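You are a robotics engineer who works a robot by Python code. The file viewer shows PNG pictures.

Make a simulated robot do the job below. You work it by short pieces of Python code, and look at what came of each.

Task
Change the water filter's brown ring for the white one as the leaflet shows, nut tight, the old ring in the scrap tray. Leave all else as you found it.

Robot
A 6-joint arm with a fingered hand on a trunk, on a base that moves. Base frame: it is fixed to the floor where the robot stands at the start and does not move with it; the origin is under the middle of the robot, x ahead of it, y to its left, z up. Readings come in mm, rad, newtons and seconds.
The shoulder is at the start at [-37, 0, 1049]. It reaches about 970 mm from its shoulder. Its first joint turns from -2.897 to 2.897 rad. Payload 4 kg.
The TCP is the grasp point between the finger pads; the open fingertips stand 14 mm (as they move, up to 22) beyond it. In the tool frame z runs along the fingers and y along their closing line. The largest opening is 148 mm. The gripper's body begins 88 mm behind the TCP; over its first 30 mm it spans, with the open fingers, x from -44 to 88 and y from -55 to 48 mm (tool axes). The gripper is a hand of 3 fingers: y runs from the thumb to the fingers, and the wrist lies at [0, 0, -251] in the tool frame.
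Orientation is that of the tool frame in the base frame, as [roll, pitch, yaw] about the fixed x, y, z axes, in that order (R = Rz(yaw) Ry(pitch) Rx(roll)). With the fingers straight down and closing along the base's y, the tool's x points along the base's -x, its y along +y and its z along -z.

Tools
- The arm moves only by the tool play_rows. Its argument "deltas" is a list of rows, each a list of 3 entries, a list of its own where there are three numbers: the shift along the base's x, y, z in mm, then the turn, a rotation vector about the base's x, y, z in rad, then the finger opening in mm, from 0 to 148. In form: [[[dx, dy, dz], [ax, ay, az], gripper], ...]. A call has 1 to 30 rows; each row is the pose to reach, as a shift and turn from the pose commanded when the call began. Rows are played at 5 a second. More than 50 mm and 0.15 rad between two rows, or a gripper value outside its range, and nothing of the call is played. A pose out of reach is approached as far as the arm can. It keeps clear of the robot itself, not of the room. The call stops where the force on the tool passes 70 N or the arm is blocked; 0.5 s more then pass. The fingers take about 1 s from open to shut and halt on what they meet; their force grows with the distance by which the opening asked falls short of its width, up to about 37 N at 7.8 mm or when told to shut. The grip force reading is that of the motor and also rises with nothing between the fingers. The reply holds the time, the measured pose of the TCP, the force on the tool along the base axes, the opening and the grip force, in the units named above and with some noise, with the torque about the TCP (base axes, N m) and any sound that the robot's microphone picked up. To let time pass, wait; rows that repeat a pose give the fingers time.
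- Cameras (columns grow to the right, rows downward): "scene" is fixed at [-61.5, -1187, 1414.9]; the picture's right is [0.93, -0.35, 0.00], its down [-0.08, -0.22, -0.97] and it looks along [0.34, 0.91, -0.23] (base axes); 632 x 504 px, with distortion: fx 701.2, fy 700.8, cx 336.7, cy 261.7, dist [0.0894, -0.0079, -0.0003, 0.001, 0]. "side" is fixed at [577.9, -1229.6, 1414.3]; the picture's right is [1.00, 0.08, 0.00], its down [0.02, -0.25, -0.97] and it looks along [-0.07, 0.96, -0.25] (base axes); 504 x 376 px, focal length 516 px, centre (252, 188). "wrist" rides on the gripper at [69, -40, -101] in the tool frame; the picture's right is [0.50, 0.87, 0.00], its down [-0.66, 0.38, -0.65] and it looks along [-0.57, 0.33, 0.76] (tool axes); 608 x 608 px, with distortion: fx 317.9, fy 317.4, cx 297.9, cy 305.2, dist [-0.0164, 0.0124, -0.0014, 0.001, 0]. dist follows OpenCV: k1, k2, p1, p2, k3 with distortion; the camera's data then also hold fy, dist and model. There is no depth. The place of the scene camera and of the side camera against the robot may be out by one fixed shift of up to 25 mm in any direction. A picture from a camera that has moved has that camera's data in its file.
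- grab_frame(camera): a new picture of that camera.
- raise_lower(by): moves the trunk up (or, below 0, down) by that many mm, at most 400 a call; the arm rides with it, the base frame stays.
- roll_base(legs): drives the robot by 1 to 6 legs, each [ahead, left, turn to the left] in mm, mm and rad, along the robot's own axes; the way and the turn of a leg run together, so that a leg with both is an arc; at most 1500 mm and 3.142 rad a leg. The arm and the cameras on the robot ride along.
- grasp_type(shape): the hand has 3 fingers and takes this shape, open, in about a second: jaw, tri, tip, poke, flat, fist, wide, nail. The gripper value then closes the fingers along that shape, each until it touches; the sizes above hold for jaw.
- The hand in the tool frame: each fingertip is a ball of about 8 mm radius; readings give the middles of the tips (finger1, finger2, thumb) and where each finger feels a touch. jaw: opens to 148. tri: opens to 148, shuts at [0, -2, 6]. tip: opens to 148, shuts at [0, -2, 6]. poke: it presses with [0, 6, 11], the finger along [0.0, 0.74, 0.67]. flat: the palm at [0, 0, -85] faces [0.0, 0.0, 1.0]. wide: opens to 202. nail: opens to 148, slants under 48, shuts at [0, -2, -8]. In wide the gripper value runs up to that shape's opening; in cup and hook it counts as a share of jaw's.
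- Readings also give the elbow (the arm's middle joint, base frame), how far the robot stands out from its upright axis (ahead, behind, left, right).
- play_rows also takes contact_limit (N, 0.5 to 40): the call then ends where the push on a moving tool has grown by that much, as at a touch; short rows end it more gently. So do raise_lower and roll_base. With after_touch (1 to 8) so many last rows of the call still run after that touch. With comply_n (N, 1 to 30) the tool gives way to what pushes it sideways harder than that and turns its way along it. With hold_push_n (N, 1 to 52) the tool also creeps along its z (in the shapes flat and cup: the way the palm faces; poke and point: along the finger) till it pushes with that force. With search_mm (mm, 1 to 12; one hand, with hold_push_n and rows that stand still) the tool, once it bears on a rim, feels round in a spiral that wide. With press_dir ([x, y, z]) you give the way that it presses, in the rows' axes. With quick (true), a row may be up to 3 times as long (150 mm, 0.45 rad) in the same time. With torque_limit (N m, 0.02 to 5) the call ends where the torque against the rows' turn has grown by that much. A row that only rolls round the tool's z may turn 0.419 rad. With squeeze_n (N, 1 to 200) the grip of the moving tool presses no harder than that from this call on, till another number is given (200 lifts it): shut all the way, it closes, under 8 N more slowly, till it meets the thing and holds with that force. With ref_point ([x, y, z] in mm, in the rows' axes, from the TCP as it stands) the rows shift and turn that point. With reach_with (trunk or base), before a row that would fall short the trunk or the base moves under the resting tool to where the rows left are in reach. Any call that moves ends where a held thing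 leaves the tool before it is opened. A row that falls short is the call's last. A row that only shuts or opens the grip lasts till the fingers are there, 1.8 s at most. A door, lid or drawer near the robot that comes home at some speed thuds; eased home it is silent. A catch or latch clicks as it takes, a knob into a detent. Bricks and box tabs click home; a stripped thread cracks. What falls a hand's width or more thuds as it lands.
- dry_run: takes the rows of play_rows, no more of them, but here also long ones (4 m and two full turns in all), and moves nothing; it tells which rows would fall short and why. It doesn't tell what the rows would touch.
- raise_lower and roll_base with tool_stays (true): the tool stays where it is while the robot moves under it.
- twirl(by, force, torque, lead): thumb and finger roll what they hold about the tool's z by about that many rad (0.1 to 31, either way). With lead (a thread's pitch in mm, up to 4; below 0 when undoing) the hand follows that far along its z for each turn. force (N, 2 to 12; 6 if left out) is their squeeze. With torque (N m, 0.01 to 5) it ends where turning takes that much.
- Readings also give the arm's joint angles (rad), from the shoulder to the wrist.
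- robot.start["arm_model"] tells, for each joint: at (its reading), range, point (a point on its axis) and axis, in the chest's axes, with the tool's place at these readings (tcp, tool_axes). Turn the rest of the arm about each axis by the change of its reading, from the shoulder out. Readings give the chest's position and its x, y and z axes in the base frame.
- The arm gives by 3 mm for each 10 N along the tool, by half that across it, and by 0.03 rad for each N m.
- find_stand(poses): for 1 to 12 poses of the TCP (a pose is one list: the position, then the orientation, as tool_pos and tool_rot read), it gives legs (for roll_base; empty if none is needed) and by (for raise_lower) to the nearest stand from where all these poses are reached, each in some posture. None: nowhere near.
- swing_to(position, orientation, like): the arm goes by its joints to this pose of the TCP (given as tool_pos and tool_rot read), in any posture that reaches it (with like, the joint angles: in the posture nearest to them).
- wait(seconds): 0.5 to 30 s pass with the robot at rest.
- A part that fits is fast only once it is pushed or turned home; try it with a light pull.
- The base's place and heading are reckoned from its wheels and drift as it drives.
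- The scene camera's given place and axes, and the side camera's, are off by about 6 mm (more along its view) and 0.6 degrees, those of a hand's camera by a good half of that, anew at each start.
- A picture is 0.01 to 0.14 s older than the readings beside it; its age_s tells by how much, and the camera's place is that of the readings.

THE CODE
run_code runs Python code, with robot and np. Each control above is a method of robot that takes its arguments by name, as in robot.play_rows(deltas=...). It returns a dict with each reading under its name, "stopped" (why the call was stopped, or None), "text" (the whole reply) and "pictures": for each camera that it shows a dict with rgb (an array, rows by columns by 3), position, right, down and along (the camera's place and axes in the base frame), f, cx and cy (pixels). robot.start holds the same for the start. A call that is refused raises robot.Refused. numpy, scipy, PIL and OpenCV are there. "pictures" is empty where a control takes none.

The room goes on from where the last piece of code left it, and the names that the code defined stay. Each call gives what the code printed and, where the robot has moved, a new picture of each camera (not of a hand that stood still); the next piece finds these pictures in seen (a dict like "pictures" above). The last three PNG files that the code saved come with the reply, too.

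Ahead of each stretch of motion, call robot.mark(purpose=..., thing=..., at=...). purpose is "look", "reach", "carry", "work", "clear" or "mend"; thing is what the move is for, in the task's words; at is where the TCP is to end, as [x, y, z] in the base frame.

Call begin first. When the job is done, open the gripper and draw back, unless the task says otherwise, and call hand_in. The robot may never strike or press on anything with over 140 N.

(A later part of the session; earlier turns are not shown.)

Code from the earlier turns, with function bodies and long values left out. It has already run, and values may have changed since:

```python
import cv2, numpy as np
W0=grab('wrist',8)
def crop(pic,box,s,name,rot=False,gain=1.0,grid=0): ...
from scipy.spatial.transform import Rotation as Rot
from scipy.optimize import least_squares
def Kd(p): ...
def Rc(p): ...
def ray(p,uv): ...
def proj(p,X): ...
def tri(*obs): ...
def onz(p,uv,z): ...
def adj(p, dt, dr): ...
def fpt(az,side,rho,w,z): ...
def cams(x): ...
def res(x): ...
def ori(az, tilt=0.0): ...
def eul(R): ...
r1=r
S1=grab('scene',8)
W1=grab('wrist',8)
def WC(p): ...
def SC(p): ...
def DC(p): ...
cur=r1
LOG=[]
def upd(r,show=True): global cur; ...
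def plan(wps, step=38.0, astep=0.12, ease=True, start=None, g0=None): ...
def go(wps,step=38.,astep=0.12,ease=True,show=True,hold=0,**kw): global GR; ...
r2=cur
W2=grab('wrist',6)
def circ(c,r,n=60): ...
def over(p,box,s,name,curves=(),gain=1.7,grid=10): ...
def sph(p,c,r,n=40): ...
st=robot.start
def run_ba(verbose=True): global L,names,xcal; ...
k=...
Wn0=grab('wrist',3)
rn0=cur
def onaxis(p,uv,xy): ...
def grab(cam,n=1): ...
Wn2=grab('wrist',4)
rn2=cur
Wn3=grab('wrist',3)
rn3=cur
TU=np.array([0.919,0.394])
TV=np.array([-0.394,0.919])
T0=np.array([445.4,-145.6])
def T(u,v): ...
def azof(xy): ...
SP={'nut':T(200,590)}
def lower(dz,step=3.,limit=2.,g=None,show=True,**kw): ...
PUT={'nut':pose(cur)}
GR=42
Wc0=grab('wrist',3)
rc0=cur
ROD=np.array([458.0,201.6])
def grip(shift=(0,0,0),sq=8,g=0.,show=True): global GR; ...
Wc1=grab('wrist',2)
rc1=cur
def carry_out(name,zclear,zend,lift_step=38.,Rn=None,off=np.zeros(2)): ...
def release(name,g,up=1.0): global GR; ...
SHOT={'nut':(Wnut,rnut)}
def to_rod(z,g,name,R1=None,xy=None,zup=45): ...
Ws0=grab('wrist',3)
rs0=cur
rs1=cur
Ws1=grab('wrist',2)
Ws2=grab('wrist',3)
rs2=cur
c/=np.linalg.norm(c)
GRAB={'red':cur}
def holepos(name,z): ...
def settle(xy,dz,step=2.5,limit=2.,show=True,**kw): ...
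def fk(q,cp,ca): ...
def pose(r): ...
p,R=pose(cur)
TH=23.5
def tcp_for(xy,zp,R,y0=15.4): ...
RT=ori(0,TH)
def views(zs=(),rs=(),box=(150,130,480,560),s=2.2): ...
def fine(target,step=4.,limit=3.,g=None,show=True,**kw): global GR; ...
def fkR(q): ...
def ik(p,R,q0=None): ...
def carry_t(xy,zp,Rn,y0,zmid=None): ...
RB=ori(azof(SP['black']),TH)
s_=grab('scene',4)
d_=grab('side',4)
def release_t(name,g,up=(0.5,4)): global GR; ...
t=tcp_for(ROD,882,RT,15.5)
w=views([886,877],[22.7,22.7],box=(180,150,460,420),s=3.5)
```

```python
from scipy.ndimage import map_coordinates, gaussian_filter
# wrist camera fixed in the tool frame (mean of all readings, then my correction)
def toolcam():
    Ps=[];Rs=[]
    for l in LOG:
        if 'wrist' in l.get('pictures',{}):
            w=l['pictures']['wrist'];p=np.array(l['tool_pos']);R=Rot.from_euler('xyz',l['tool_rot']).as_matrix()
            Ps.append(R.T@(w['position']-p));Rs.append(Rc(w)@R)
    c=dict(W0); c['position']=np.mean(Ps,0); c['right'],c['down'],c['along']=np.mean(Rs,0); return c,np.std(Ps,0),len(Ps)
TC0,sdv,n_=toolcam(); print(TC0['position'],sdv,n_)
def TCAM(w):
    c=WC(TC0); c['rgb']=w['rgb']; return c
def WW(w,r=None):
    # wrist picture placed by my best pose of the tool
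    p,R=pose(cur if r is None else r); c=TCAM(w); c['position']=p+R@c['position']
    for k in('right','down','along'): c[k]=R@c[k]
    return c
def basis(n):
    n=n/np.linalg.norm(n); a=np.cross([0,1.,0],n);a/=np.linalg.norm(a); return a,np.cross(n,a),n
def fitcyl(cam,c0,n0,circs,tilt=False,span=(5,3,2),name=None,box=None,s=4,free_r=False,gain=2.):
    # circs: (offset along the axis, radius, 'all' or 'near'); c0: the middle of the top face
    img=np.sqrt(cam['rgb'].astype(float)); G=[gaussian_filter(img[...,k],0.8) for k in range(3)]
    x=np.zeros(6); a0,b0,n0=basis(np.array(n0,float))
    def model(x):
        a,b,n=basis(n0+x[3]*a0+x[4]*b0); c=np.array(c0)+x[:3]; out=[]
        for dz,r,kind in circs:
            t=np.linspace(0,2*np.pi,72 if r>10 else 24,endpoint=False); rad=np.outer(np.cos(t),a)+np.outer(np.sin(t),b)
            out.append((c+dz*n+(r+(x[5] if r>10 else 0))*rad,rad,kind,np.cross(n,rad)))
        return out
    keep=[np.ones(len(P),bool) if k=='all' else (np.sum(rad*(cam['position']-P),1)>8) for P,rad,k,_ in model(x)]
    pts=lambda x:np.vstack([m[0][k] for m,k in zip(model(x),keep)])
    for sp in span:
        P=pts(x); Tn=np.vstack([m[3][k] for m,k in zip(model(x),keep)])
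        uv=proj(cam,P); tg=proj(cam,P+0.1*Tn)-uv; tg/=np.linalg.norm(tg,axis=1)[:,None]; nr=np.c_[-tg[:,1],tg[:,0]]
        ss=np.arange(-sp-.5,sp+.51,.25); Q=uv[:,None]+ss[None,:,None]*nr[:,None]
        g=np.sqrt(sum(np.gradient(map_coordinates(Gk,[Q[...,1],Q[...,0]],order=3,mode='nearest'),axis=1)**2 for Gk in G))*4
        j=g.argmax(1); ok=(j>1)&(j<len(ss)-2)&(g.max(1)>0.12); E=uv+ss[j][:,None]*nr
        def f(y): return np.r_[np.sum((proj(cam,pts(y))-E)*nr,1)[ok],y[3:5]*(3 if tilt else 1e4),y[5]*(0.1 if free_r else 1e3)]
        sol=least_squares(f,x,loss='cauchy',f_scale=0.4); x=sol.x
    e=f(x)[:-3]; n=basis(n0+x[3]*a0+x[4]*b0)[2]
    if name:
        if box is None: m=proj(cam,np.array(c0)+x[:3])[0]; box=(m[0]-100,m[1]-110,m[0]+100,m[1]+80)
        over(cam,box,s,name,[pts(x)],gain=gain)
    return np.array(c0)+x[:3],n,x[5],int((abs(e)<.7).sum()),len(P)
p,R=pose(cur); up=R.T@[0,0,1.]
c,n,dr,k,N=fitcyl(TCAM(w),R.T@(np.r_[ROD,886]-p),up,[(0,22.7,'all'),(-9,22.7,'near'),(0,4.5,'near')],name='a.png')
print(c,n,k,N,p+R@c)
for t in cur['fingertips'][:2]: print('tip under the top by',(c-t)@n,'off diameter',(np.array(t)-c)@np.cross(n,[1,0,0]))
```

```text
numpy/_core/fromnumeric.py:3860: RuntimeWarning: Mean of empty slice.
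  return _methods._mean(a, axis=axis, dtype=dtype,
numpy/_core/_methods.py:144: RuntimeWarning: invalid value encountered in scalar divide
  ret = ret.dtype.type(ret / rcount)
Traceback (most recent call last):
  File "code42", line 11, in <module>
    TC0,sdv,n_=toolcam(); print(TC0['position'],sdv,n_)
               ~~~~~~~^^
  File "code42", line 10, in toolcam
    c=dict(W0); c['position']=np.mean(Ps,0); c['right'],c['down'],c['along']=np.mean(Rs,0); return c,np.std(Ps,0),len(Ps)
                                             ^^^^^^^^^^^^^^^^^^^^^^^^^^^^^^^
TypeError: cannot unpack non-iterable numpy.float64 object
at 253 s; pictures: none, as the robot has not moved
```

```python
from scipy.ndimage import map_coordinates, gaussian_filter
pairs=[(W0,st),(W1,r1),(W2,r2),(Wn0,rn0),(Wn2,rn2),(Wn3,rn3),(Wc0,rc0),(Wc1,rc1),(Ws0,rs0),(Ws1,rs1),(Ws2,rs2)]+list(SHOT.values())
Ps=[];Rs=[]
for w_,l in pairs:
    p=np.array(l['tool_pos']);R=Rot.from_euler('xyz',l['tool_rot']).as_matrix(); Ps.append(R.T@(w_['position']-p));Rs.append(Rc(w_)@R)
TC0=dict(W0);TC0['position']=np.mean(Ps,0);TC0['right'],TC0['down'],TC0['along']=np.mean(Rs,0);print(TC0['position'],np.std(Ps,0),np.mean(Rs,0)*100)
def TCAM(w):
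    c=WC(TC0); c['rgb']=w['rgb']; return c
def WW(w,r=None):
    p,R=pose(cur if r is None else r); c=TCAM(w); c['position']=p+R@c['position']
    for k in('right','down','along'): c[k]=R@c[k]
    return c
def basis(n):
    n=n/np.linalg.norm(n); a=np.cross([0,1.,0],n);a/=np.linalg.norm(a); return a,np.cross(n,a),n
def fitcyl(cam,c0,n0,circs,tilt=False,span=(5,3,2),name=None,box=None,s=4,free_r=False,gain=2.):
    img=np.sqrt(cam['rgb'].astype(float)); G=[gaussian_filter(img[...,k],0.8) for k in range(3)]
    x=np.zeros(6); a0,b0,n0=basis(np.array(n0,float))
    def model(x):
        a,b,n=basis(n0+x[3]*a0+x[4]*b0); c=np.array(c0)+x[:3]; out=[]
        for dz,r,kind in circs:
            t=np.linspace(0,2*np.pi,72 if r>10 else 24,endpoint=False); rad=np.outer(np.cos(t),a)+np.outer(np.sin(t),b)
            out.append((c+dz*n+(r+(x[5] if r>10 else 0))*rad,rad,kind,np.cross(n,rad)))
        return out
    keep=[np.ones(len(P),bool) if k=='all' else (np.sum(rad*(cam['position']-P),1)>8) for P,rad,k,_ in model(x)]
    pts=lambda x:np.vstack([m[0][k] for m,k in zip(model(x),keep)])
    for sp in span:
        P=pts(x); Tn=np.vstack([m[3][k] for m,k in zip(model(x),keep)])
        uv=proj(cam,P); tg=proj(cam,P+0.1*Tn)-uv; tg/=np.linalg.norm(tg,axis=1)[:,None]; nr=np.c_[-tg[:,1],tg[:,0]]
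        ss=np.arange(-sp-.5,sp+.51,.25); Q=uv[:,None]+ss[None,:,None]*nr[:,None]
        g=np.sqrt(sum(np.gradient(map_coordinates(Gk,[Q[...,1],Q[...,0]],order=3,mode='nearest'),axis=1)**2 for Gk in G))*4
        j=g.argmax(1); ok=(j>1)&(j<len(ss)-2)&(g.max(1)>0.12); E=uv+ss[j][:,None]*nr
        def f(y): return np.r_[np.sum((proj(cam,pts(y))-E)*nr,1)[ok],y[3:5]*(3 if tilt else 1e4),y[5]*(0.1 if free_r else 1e3)]
        sol=least_squares(f,x,loss='cauchy',f_scale=0.4,x_scale=[1,1,1,.02,.02,1]); x=sol.x
    e=f(x)[:-3]; n=basis(n0+x[3]*a0+x[4]*b0)[2]
    if name:
        if box is None: m=proj(cam,np.array(c0)+x[:3])[0]; box=(m[0]-100,m[1]-110,m[0]+100,m[1]+80)
        over(cam,box,s,name,[pts(x)],gain=gain)
    return np.array(c0)+x[:3],n,x[5],int((abs(e)<.7).sum()),len(P)
p,R=pose(cur); up=R.T@[0,0,1.]
c,n,dr,k,N=fitcyl(TCAM(w),R.T@(np.r_[ROD,886]-p),up,[(0,22.7,'all'),(-9,22.7,'near'),(0,4.5,'near')],name='a.png')
print(c,n,k,N,p+R@c)
for t in cur['fingertips'][:2]: print('tip under the top by',(c-t)@n,'off diameter',(np.array(t)-c)@np.cross(n,[1,0,0]))
```

```text
[  68.33  -39.54 -100.67] [0.79 0.9  0.86] [[ 50.02  86.59   0.07]
 [-65.51  37.9  -65.36]
 [-56.63  32.65  75.68]]
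[-0.63 13.82  3.11] [-0.    0.4  -0.92] 82 112 [456.14 201.41 885.96]
tip under the top by 1.156644165176495 off diameter -1.8447846250400362
tip under the top by 1.8087659010950035 off diameter -2.3321100155319288
at 253 s; pictures: a.png
```

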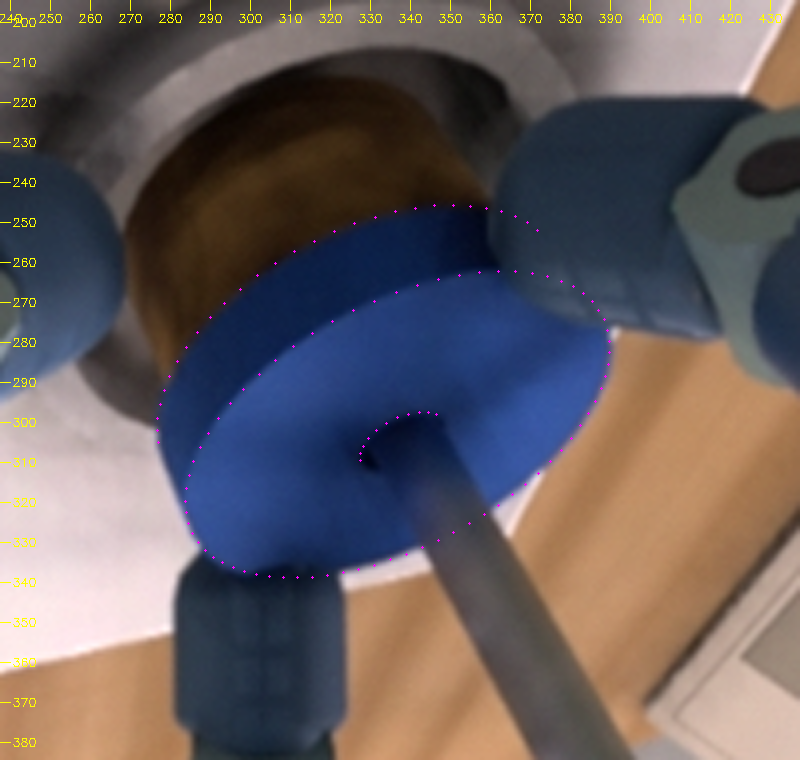

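```python
GRAB['blue']=cur
# where the black ring stands
wb,rb=SHOT['black']; pb,Rb=pose(rb)
cb,_,_,k,N=fitcyl(WW(wb,rb),np.r_[(PUT['black'][0]+PUT['black'][1]@[0,12.5,5])[:2],860.5],[0,0,1.],[(0,19.6,'all'),(-31,19.6,'near'),(0,4.5,'all')],span=(8,5,3,2),name='b.png',gain=3)
print('black',cb,k,N)
robot.mark(purpose="carry",thing="blue disc",at=tcp_for(cb[:2],868,RB,13.5).tolist())
GR=39.5
upd(robot.play_rows(deltas=[[[0.8*min(1,z/30),-0.5*min(1,z/20),z],[0,0,0],GR] for z in (3,10,22,38,56,76,96,114,130,141,146)]))
w=grab('wrist',3)
p,R=pose(cur); up=R.T@[0,0,1.]
c,n,dr,k,N=fitcyl(TCAM(w),c,up,[(0,22.7,'all'),(-9,22.7,'near'),(0,4.5,'all')],tilt=True,span=(8,5,3,2),name='a.png')
print(c,R@n,k,N,p+R@c)
for t in cur['fingertips'][:2]: print('tip under the top by',(c-t)@n,'off diameter',(np.array(t)-c)@np.cross(n,[1,0,0]))
```

```text
black [433.44 612.22 862.87] 99 126
time_s: 255.7
tool_pos: [441.5, 202.8, 1029.0]
tool_rot: [2.737, 0.004, 1.57]
ft_force: [0.0, -0.4, -0.9]
moment: [0.01, 0.0, 0.0]
opening: 45.6
gripper_force: 6.1
shape: tip
fingertips: [[27.6, 12.9, 4.8], [-29.1, 12.6, 5.3], [-0.3, -25.3, 4.4]]
touch: [[22.1, 13.5, 6.5], [-24.0, 14.1, 5.0], -]
joint angles: [0.506, 0.14, 0.0, 1.784, 0.185, 0.661, -0.199]
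joints allow a turn about the tool's z of: [3.142, -2.793]
[-1.47 12.08  3.98] [-0.   -0.01  1.  ] 76 125 [ 454.    200.64 1029.71]
tip under the top by 0.975808959071831 off diameter -1.0754889649462736
tip under the top by 0.4848236724985903 off diameter -0.9957841948630959
at 256 s; pictures: scene, wrist, side, b.png, a.png
```

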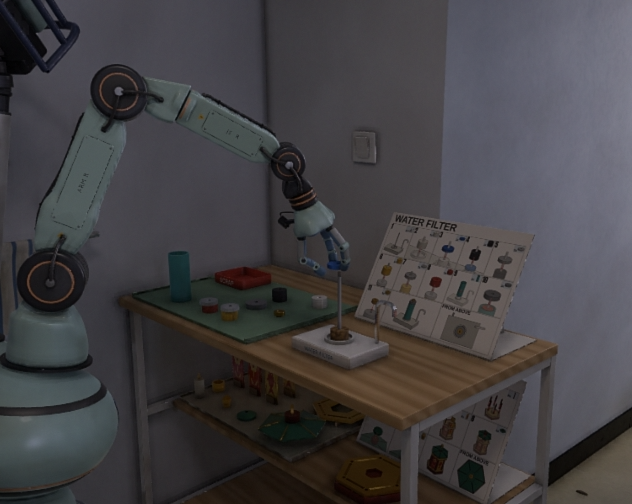

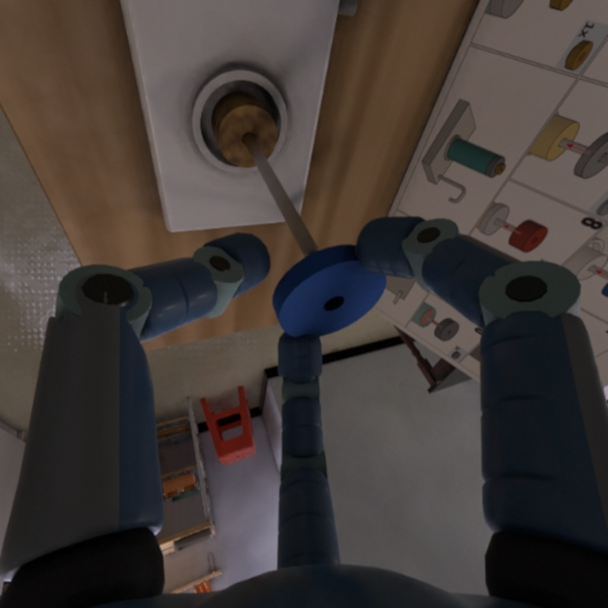

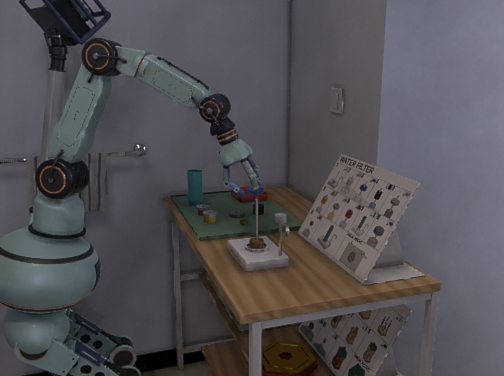

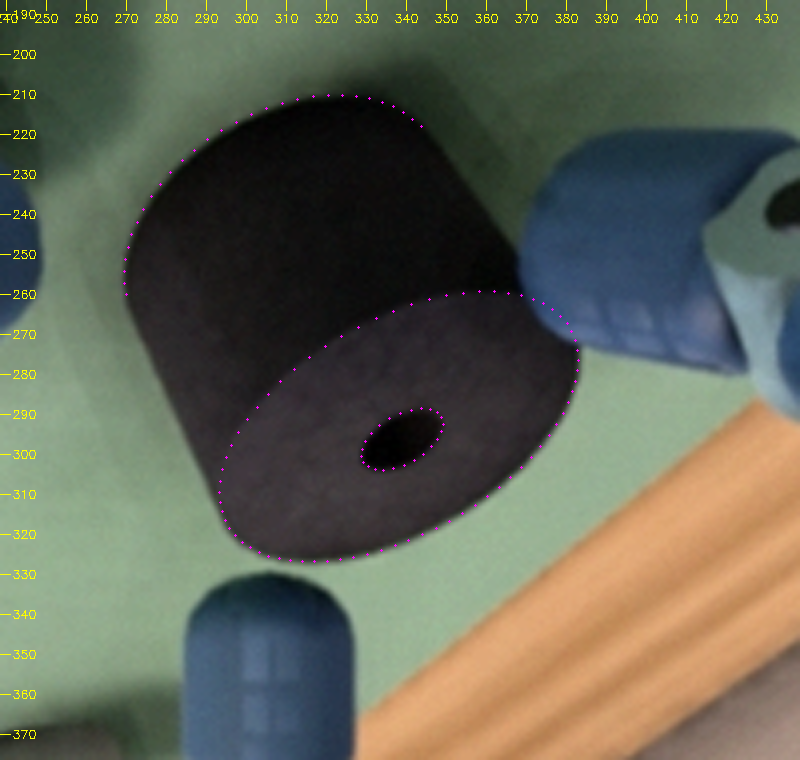

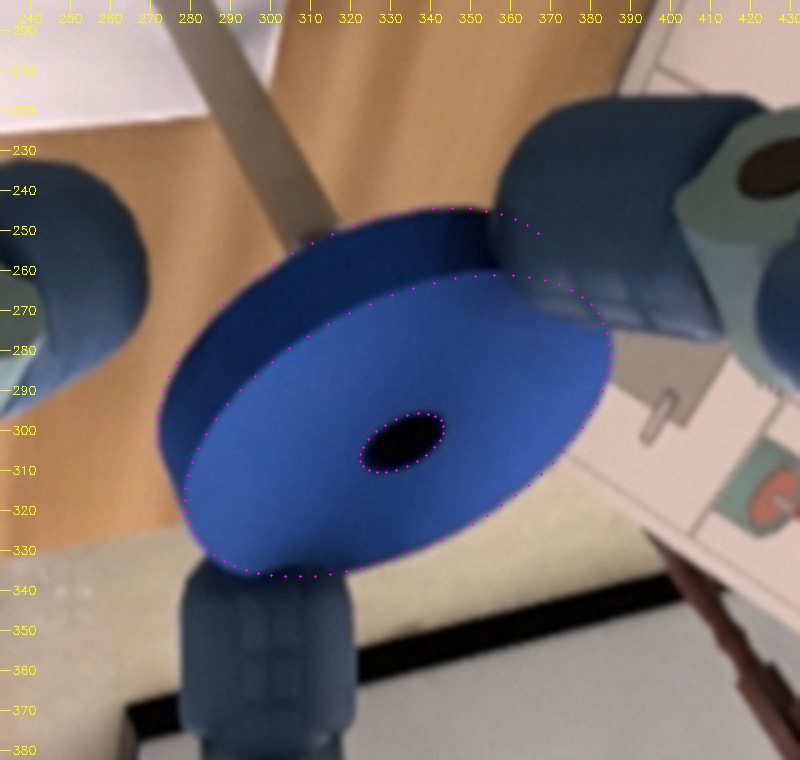

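```python
def carry_c(X,Rn,c,zmid=None,step=32):
    # bring the tool point c to X
    p,R=pose(cur); t=np.array(X)-Rn@c
    rv=Rot.from_matrix(Rn@R.T).as_rotvec(); Rf=lambda f:Rot.from_rotvec(f*rv).as_matrix()@R
    zm=0.5*(p[2]+t[2])+40 if zmid is None else zmid
    return go([([*(p[:2]*0.88+t[:2]*0.12),p[2]+3],Rf(.1),GR),([*(0.3*p[:2]+0.7*t[:2]),zm],Rf(.7),GR),(t+[0,0,35],Rn,GR),(t,Rn,GR)],step=step)
cblue=c.copy()
carry_c([*cb[:2],880],RB,cblue,step=30)
p,R=pose(cur)
settle(cb[:2]-(R@cblue)[:2],14)
w=grab('wrist',3); s_=grab('scene',4)
over(WC(w),(180,150,460,420),3.5,'a.png',[],grid=20,gain=2.2);crop(s_,(235,255,325,330),9,'b.png',gain=2)
```

```text
time_s: 259.8
tool_pos: [422.3, 605.7, 878.9]
tool_rot: [2.726, -0.003, 2.165]
ft_force: [0.1, -0.2, 0.7]
moment: [0.03, 0.0, 0.04]
opening: 45.6
gripper_force: 6.6
shape: tip
fingertips: [[27.6, 12.9, 4.8], [-29.1, 12.6, 5.3], [-0.3, -25.3, 4.4]]
touch: [[21.7, 12.6, 5.6], [-23.9, 13.2, 5.4], -]
joint angles: [-0.206, 0.543, 0.0, 1.56, -0.082, 0.445, 0.072]
joints allow a turn about the tool's z of: [2.967, -2.967]
time_s: 261.6
tool_pos: [423.8, 606.7, 868.4]
tool_rot: [2.726, -0.003, 2.165]
ft_force: [-0.1, -1.0, 1.8]
moment: [0.02, 0.0, 0.03]
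opening: 45.7
gripper_force: 5.6
shape: tip
fingertips: [[27.7, 11.6, 4.3], [-29.1, 12.6, 5.3], [-0.3, -25.3, 4.4]]
touch: [[22.2, 12.3, 6.1], [-22.9, 12.8, 5.1], -]
joint angles: [-0.208, 0.564, 0.0, 1.557, -0.087, 0.428, 0.079]
joints allow a turn about the tool's z of: [2.967, -2.967]
stopped in row 6: the force on the tool changed by as much as was asked; the commanded pose now lies on the row's line, as far along as the tool got
at 263 s; pictures: scene, wrist, side, a.png, b.png
```

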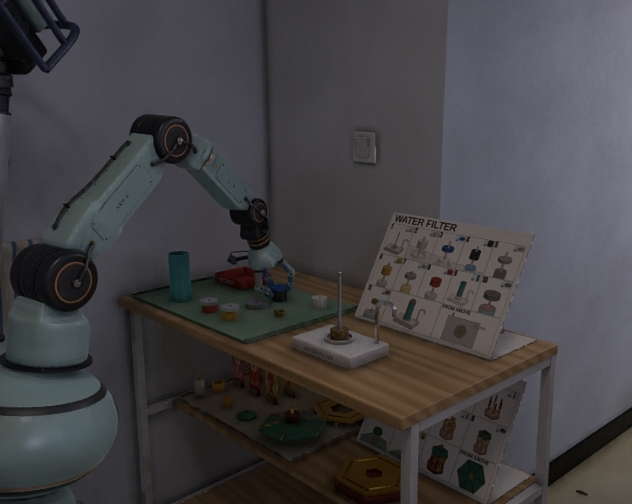

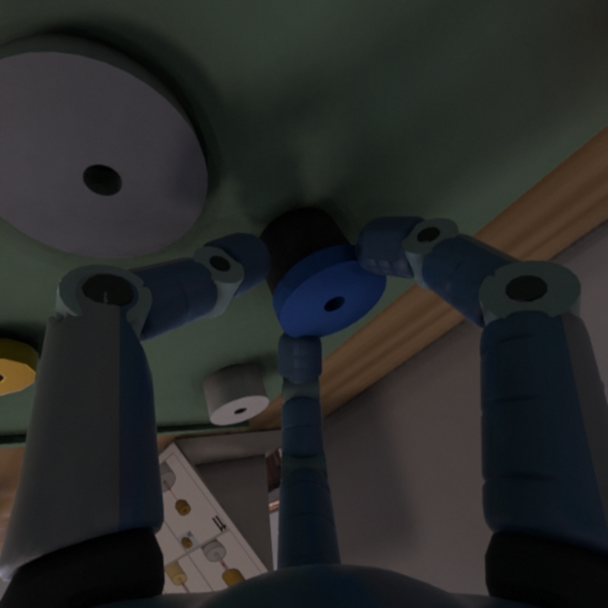

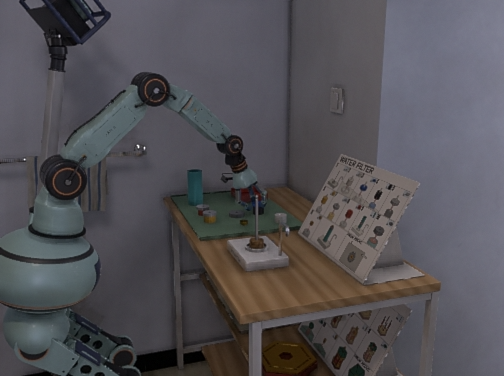

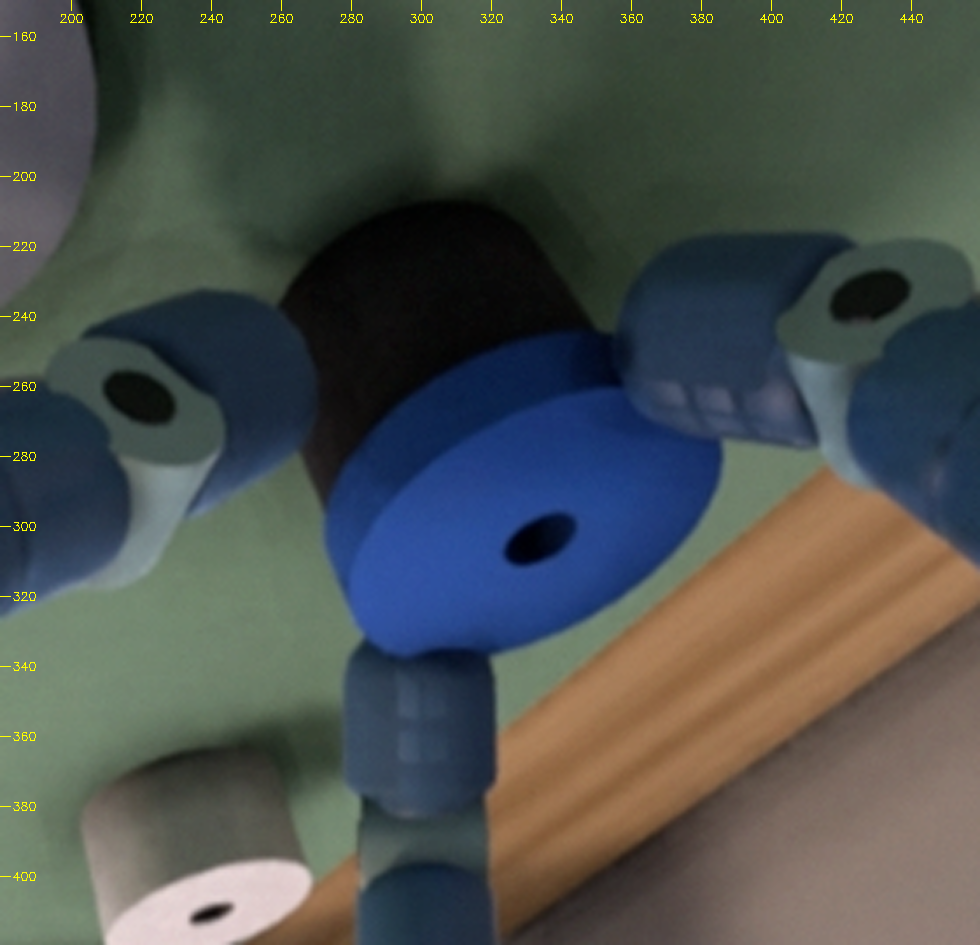

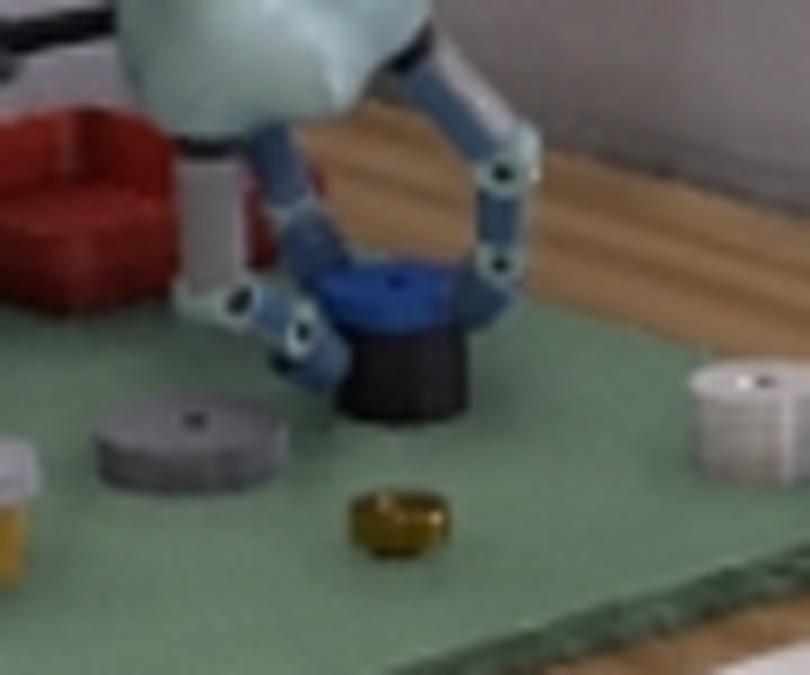

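```python
release_t('blue',59,up=(0.3,2))
RT2=ori(0,23.)
t=tcp_for(ROD,874.5,RT2,14.)
to_rod(t[2]+12,52,'brown ring',R1=RT2,xy=t[:2]+[-3,0])
w=grab('wrist',3); p,R=pose(cur); up=R.T@[0,0,1.]
c,n,dr,k,N=fitcyl(TCAM(w),R.T@(np.r_[ROD,877]-p),up,[(0,19.6,'all'),(0,4.5,'near')],span=(8,5,3,2),name='a.png',box=(200,160,430,370))
print(c,k,N,p+R@c,R@c)
c2,n,dr,k,N=fitcyl(TCAM(w),R.T@(np.r_[ROD,857]-p),up,[(0,33,'near'),(0,28.2,'near'),(-6,33,'near')],span=(6,4,3,2),name='b.png',box=(200,160,430,370),free_r=True)
print(p+R@c2,dr,k,N)
```

```text
time_s: 268.5
tool_pos: [442.5, 204.4, 885.5]
tool_rot: [2.744, 0.004, 1.577]
ft_force: [0.4, -0.1, -0.3]
moment: [-0.01, -0.06, 0.0]
opening: 50.5
gripper_force: 0.0
shape: tip
fingertips: [[29.9, 17.2, 6.3], [-28.5, 17.9, 5.7], [0.1, -33.9, 5.8]]
joint angles: [0.475, 0.351, 0.0, 1.925, 0.316, 0.323, -0.332]
joints allow a turn about the tool's z of: [3.316, -2.618]
[-1.82  9.39 11.98] 66 83 [455.41 202.25 878.55] [13.3  -1.77 -7.4 ]
[445.81 209.14 871.93] -3.5433726489096564 57 82
at 268 s; pictures: scene, wrist, side, a.png, b.png
```

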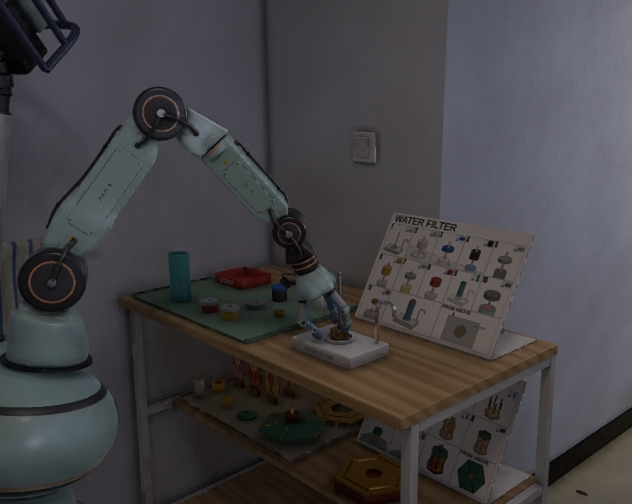

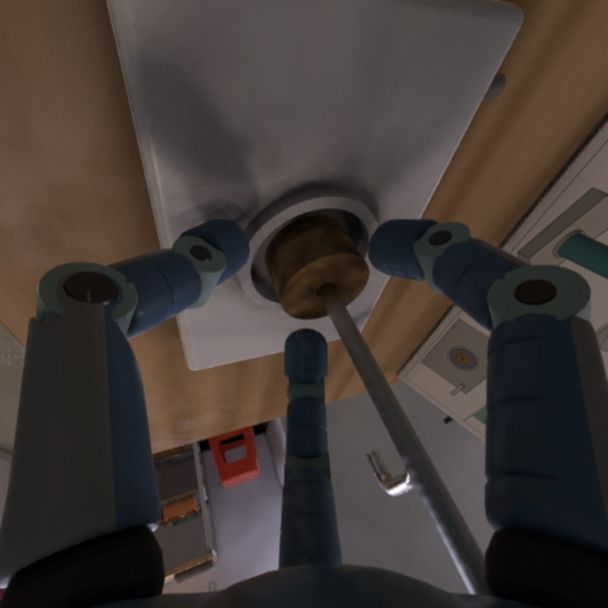

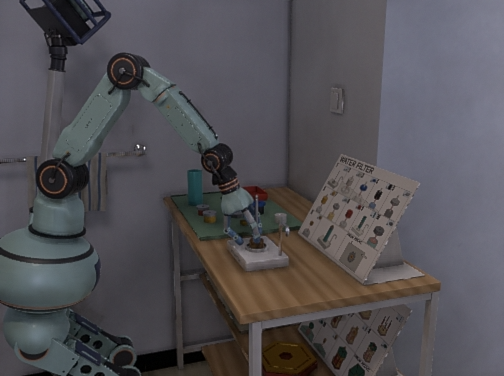

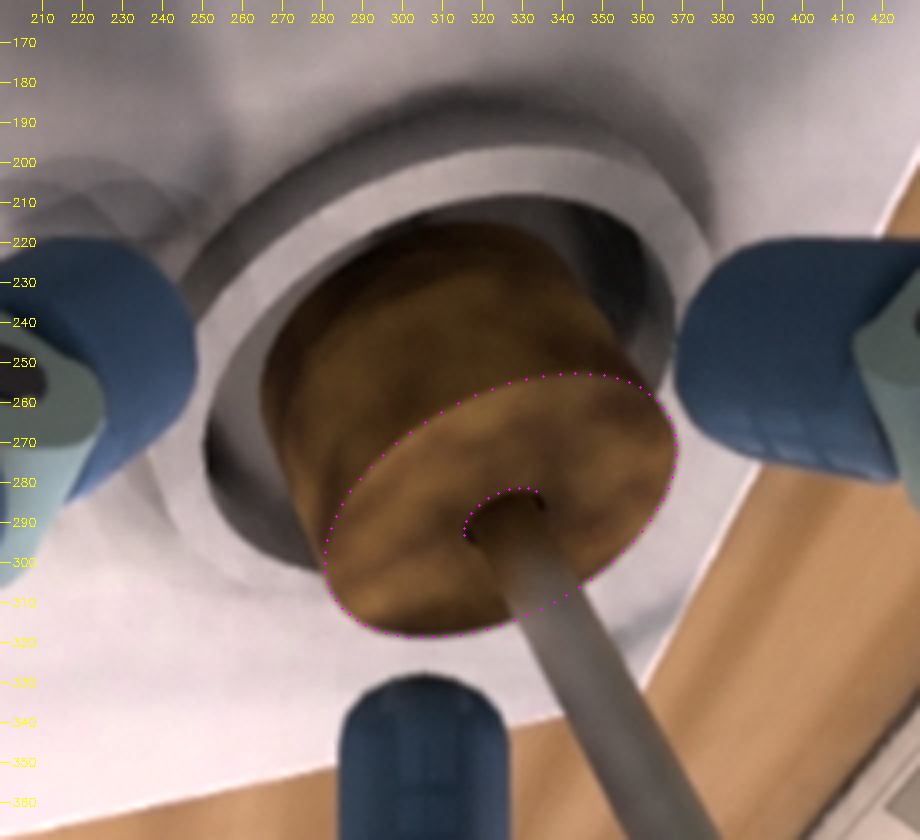

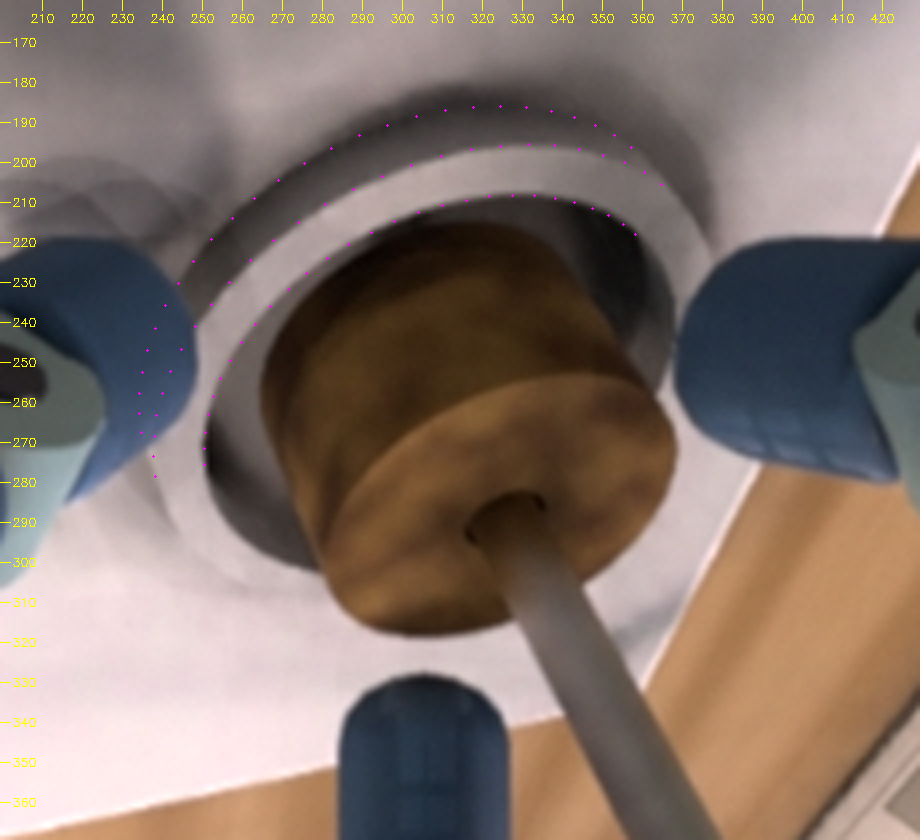

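```python
RING=lambda h=None,hole='all':[(0,20.,'all'),(0,4.5,hole)]+([(-h,20.,'near')] if h else [])
c,n,dr,k,N=fitcyl(TCAM(w),c,up,RING(None,'near'))
print(c,k,N,p+R@c,R@c)
want=R@np.array([0,14.,6])+[0,0,3.0]
d=R@c-want; print(d)
fine(p+d,step=3,limit=4,g=50.)
w=grab('wrist',3); p,R=pose(cur); up=R.T@[0,0,1.]
c,n,dr,k,N=fitcyl(TCAM(w),R.T@want,up,RING(None,'near'),span=(8,5,3,2),name='a.png',box=(200,170,430,380))
print(c,k,N,p+R@c,R@c-want)
s_=grab('scene',4); d_=grab('side',4)
over(SC(s_),(285,265,375,355),9,'b.png',[],gain=1.9);over(DC(d_),(215,190,285,262),12,'c.png',[])
```

```text
[-3.13 10.41 14.11] 71 83 [457.19 200.95 876.99] [15.08 -3.07 -8.96]
[ -0.15  -3.17 -11.85]
time_s: 270.2
tool_pos: [440.2, 200.2, 878.2]
tool_rot: [2.744, 0.004, 1.577]
ft_force: [-0.7, 0.6, 0.9]
moment: [0.03, 0.02, 0.01]
opening: 48.6
gripper_force: 0.0
shape: tip
fingertips: [[28.5, 16.6, 5.9], [-28.5, 17.9, 5.7], [-0.4, -33.0, 5.6]]
touch: [-, -, [1.0, -36.0, 14.4]]
joint angles: [0.483, 0.365, 0.0, 1.936, 0.354, 0.302, -0.38]
joints allow a turn about the tool's z of: [3.316, -2.618]
stopped in row 5: the force on the tool changed by as much as was asked; the commanded pose now lies on the row's line, as far along as the tool got
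[ 1.33 15.6   7.53] 69 83 [457.16 201.26 876.79] [ 2.06  1.34 -3.8 ]
at 270 s; pictures: scene, wrist, side, a.png, b.png, c.png
```

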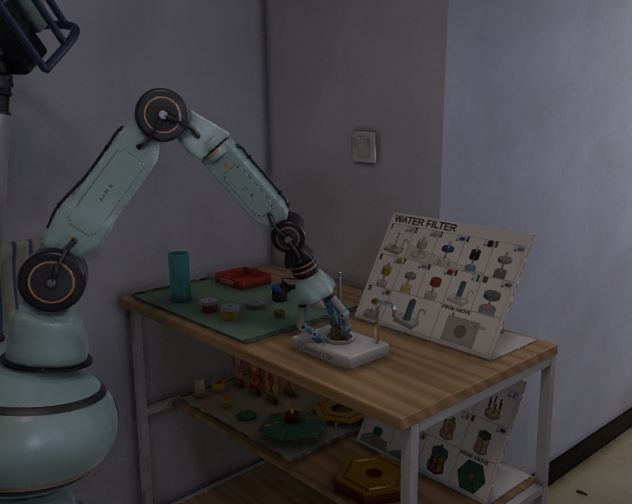

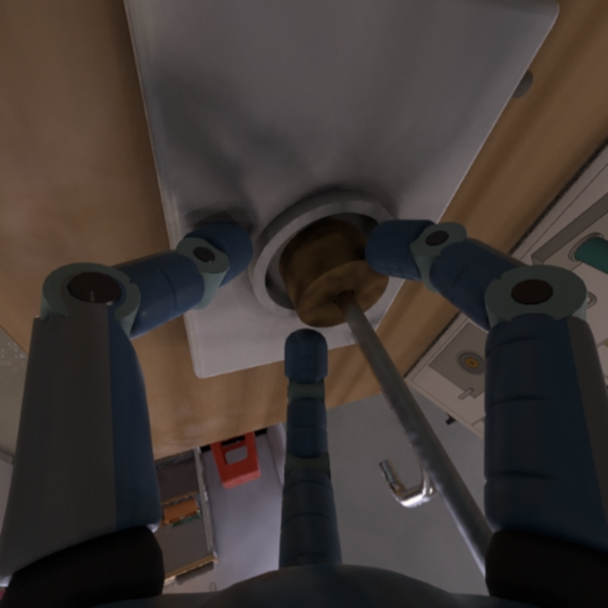

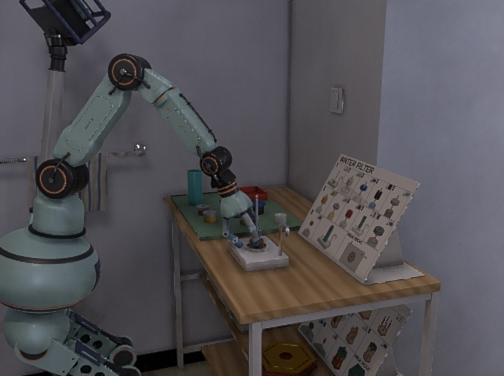

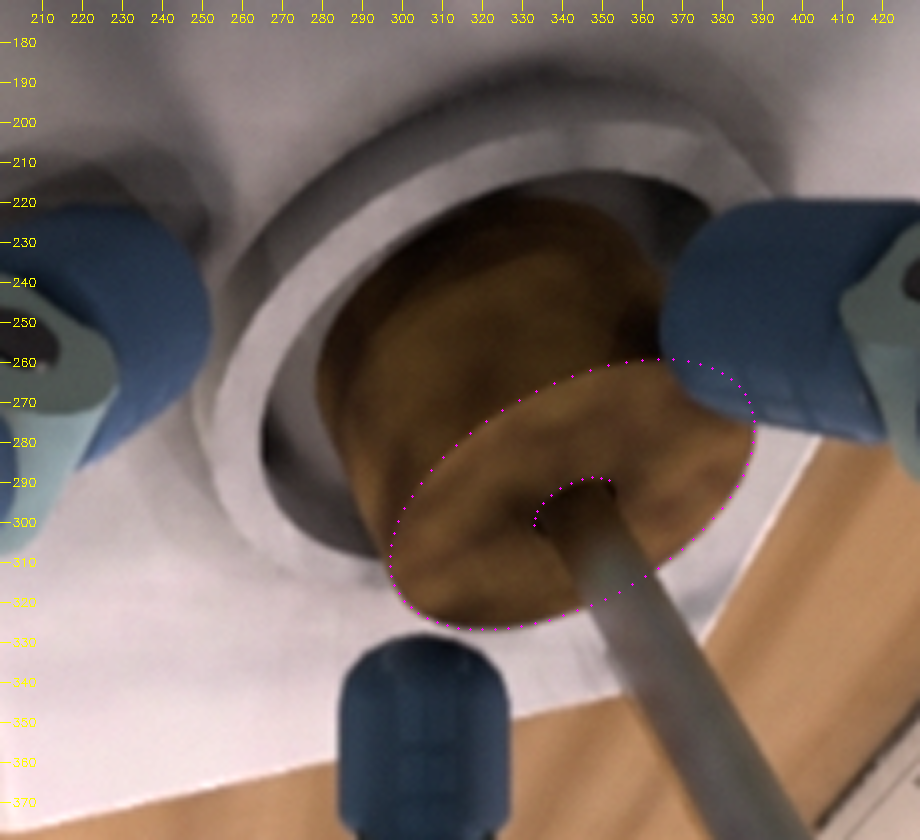

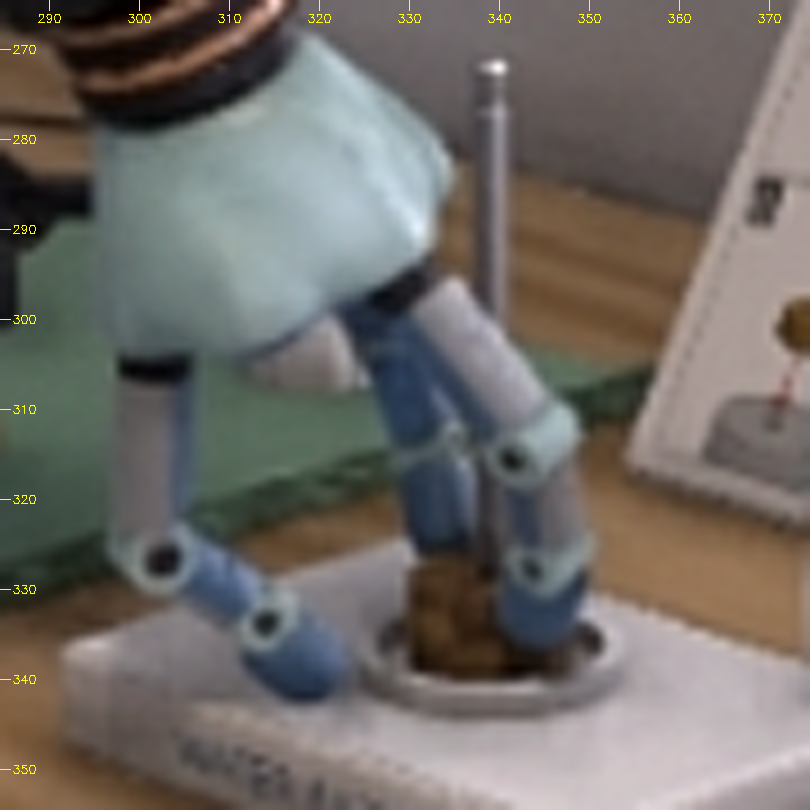

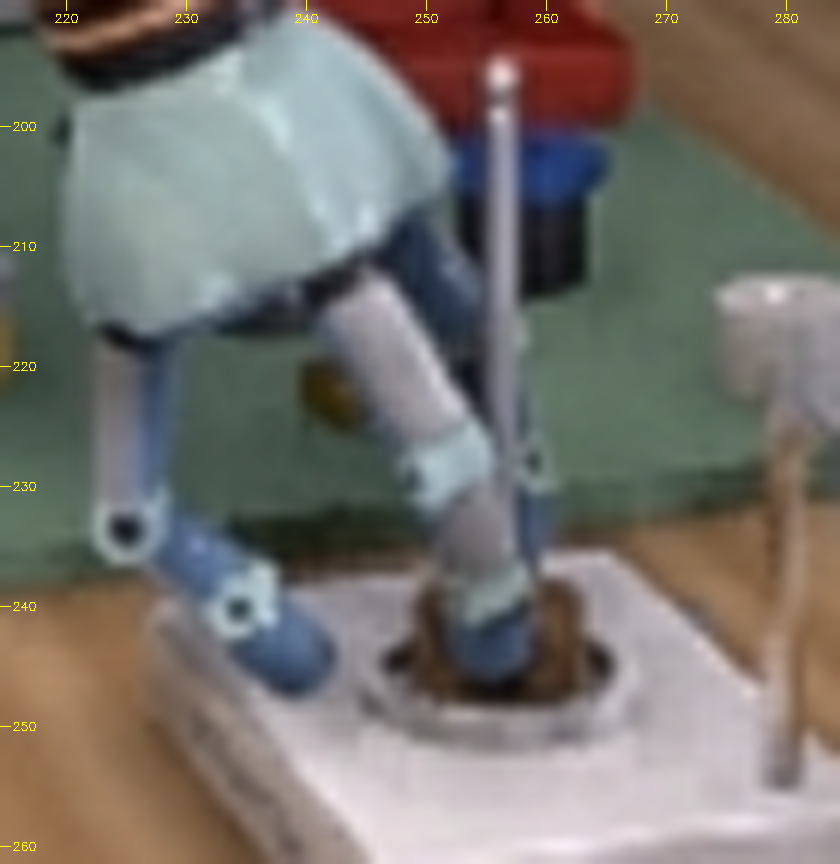

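```python
upd(robot.play_rows(deltas=[[[0.5,1.0,-2],[0,0,0],50.],[[1.0,1.3,-4.3],[0,0,0],46.]],contact_limit=14)); GR=46.
w=grab('wrist',3); p,R=pose(cur); up=R.T@[0,0,1.]
c,n,dr,k,N=fitcyl(TCAM(w),R.T@want,up,RING(None,'near'),span=(8,5,3,2),name='a.png',box=(200,170,430,380))
print(c,k,N,p+R@c,R@c-want)
for t in cur['fingertips'][:2]: print('tip under the top by',(c-t)@n,'off diameter',(np.array(t)-c)@np.cross(n,[1,0,0]))
```

```text
time_s: 271.1
tool_pos: [440.6, 200.3, 874.4]
tool_rot: [2.744, 0.004, 1.577]
ft_force: [0.1, 0.0, 3.5]
moment: [0.02, 0.04, 0.01]
opening: 44.5
gripper_force: 0.0
shape: tip
fingertips: [[28.0, 15.0, 5.8], [-26.6, 15.6, 6.4], [-0.1, -28.2, 4.5]]
touch: [[19.9, 15.7, 5.8], [-19.6, 14.8, 5.7], [1.4, -28.3, 14.7]]
joint angles: [0.48, 0.372, 0.0, 1.934, 0.358, 0.295, -0.38]
joints allow a turn about the tool's z of: [3.316, -2.618]
[-0.11 15.78  4.08] 65 83 [456.95 200.5  876.84] [ 0.9  -0.1  -0.54]
tip under the top by 1.999172058565248 off diameter 0.05767264355080409
tip under the top by 2.1016265269727 off diameter -0.7278385566847225
at 271 s; pictures: scene, wrist, side, a.png
```

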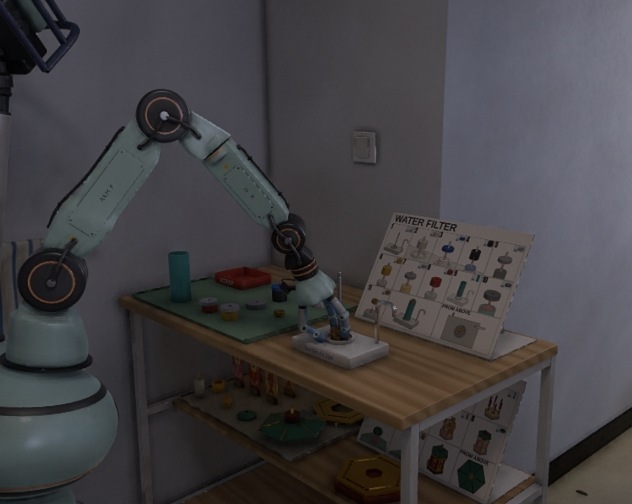

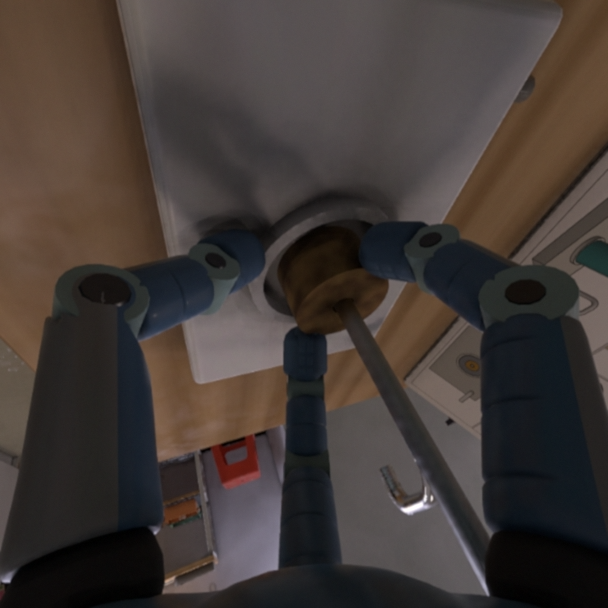

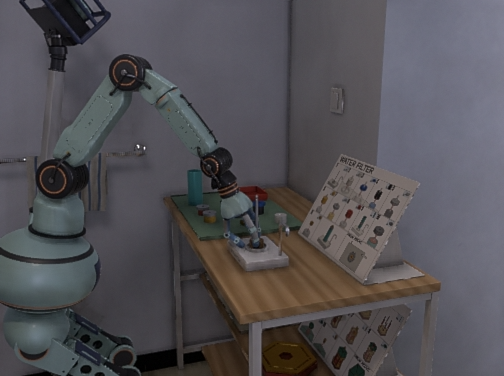

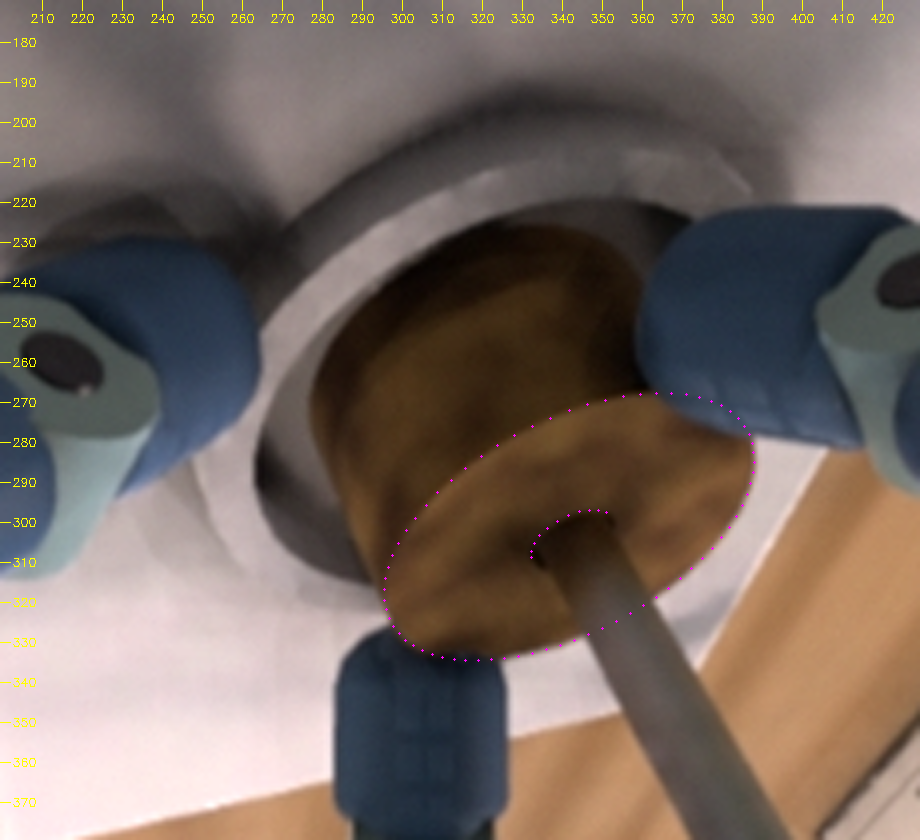

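```python
grip((0,0,0),6,g=34.)
GRAB['brown']=cur
robot.mark(purpose="carry",thing="brown ring",at=[372,812,860])
upd(robot.play_rows(deltas=[[[1.2*min(1,z/30),0.3,z],[0,0,0],GR] for z in (3,10,22,40,62,84,106,128,148,163,170)]))
w=grab('wrist',3); p,R=pose(cur); up=R.T@[0,0,1.]
c,n,dr,k,N=fitcyl(TCAM(w),[-1,12.5,4],up,RING(27),tilt=True,span=(8,5,3,2),name='a.png')
print(c,R@n,k,N,p+R@c); cbrown=c.copy(); Wbr=(w,cur)
for t in cur['fingertips'][:2]: print('tip under the top by',(c-t)@n,'off diameter',(np.array(t)-c)@np.cross(n,[1,0,0]))
ws,rs=SHOT['sleeve']; crop(ws,(320,290,520,450),5,'b.png',gain=2.5,grid=10)
for nm,a,b in [('near right',(242.5,279.5),(419,350)),('far right',(270.5,273.8),(379.5,384)),('far left',(243.8,266.5),(428,401.5)),('near left',(214.5,272.5),(470.5,372))]:
    X,e=tri((SC(S1),a),(WC(W1),b)); print(nm,X,e,(X[:2]-T0)@TU,(X[:2]-T0)@TV)
```

```text
time_s: 276.2
tool_pos: [439.7, 201.9, 876.4]
tool_rot: [2.744, 0.004, 1.577]
ft_force: [-1.9, 0.8, 1.2]
mean force: [-0.94, -0.44, 1.75]
moment: [-0.01, 0.08, -0.03]
opening: 41.8
gripper_force: 6.2
shape: tip
fingertips: [[25.8, 14.3, 6.5], [-25.7, 13.2, 6.6], [-0.2, -26.6, 4.8]]
touch: [[19.5, 13.8, 6.6], [-18.9, 14.0, 4.8], [0.3, -20.6, 8.6]]
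joint angles: [0.48, 0.374, 0.0, 1.936, 0.358, 0.295, -0.38]
joints allow a turn about the tool's z of: [3.316, -2.618]
time_s: 278.8
tool_pos: [441.9, 200.6, 1042.6]
tool_rot: [2.744, 0.004, 1.577]
ft_force: [0.6, 0.0, 0.4]
moment: [0.02, -0.04, -0.03]
opening: 40.1
gripper_force: 5.8
shape: tip
fingertips: [[26.0, 11.1, 5.3], [-25.8, 11.6, 4.7], [0.6, -23.3, 4.7]]
touch: [[20.3, 12.3, 5.8], [-19.8, 11.0, 5.0], -]
joint angles: [0.511, 0.131, 0.0, 1.752, 0.182, 0.712, -0.202]
joints allow a turn about the tool's z of: [3.142, -2.793]
[-3.15 15.79  8.17] [-0.02 -0.01  1.  ] 79 126 [ 459.21  197.94 1040.89]
tip under the top by -0.47032468341837835 off diameter 5.416254458045535
tip under the top by -2.0668042018080914 off diameter 5.17054725045409
near right [360.17 730.17 865.62] [array([-0.89, -0.04]), array([-1.53,  0.23])] 266.72255052006847 838.4121312418162
far right [461.6  789.19 857.82] [array([-0.35,  0.09]), array([-0.5 ,  0.19])] 383.19865838783136 852.6852857829784
far left [407.74 902.82 858.77] [array([-0.08,  0.01]), array([-0.1 , -0.01])] 378.46511736651155 978.3326604180196
near left [306.   852.09 861.46] [array([0.05, 0.04]), array([ 0.12, -0.01])] 264.9818977662663 971.7971254393062
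at 279 s; pictures: scene, wrist, side, a.png, b.png
```

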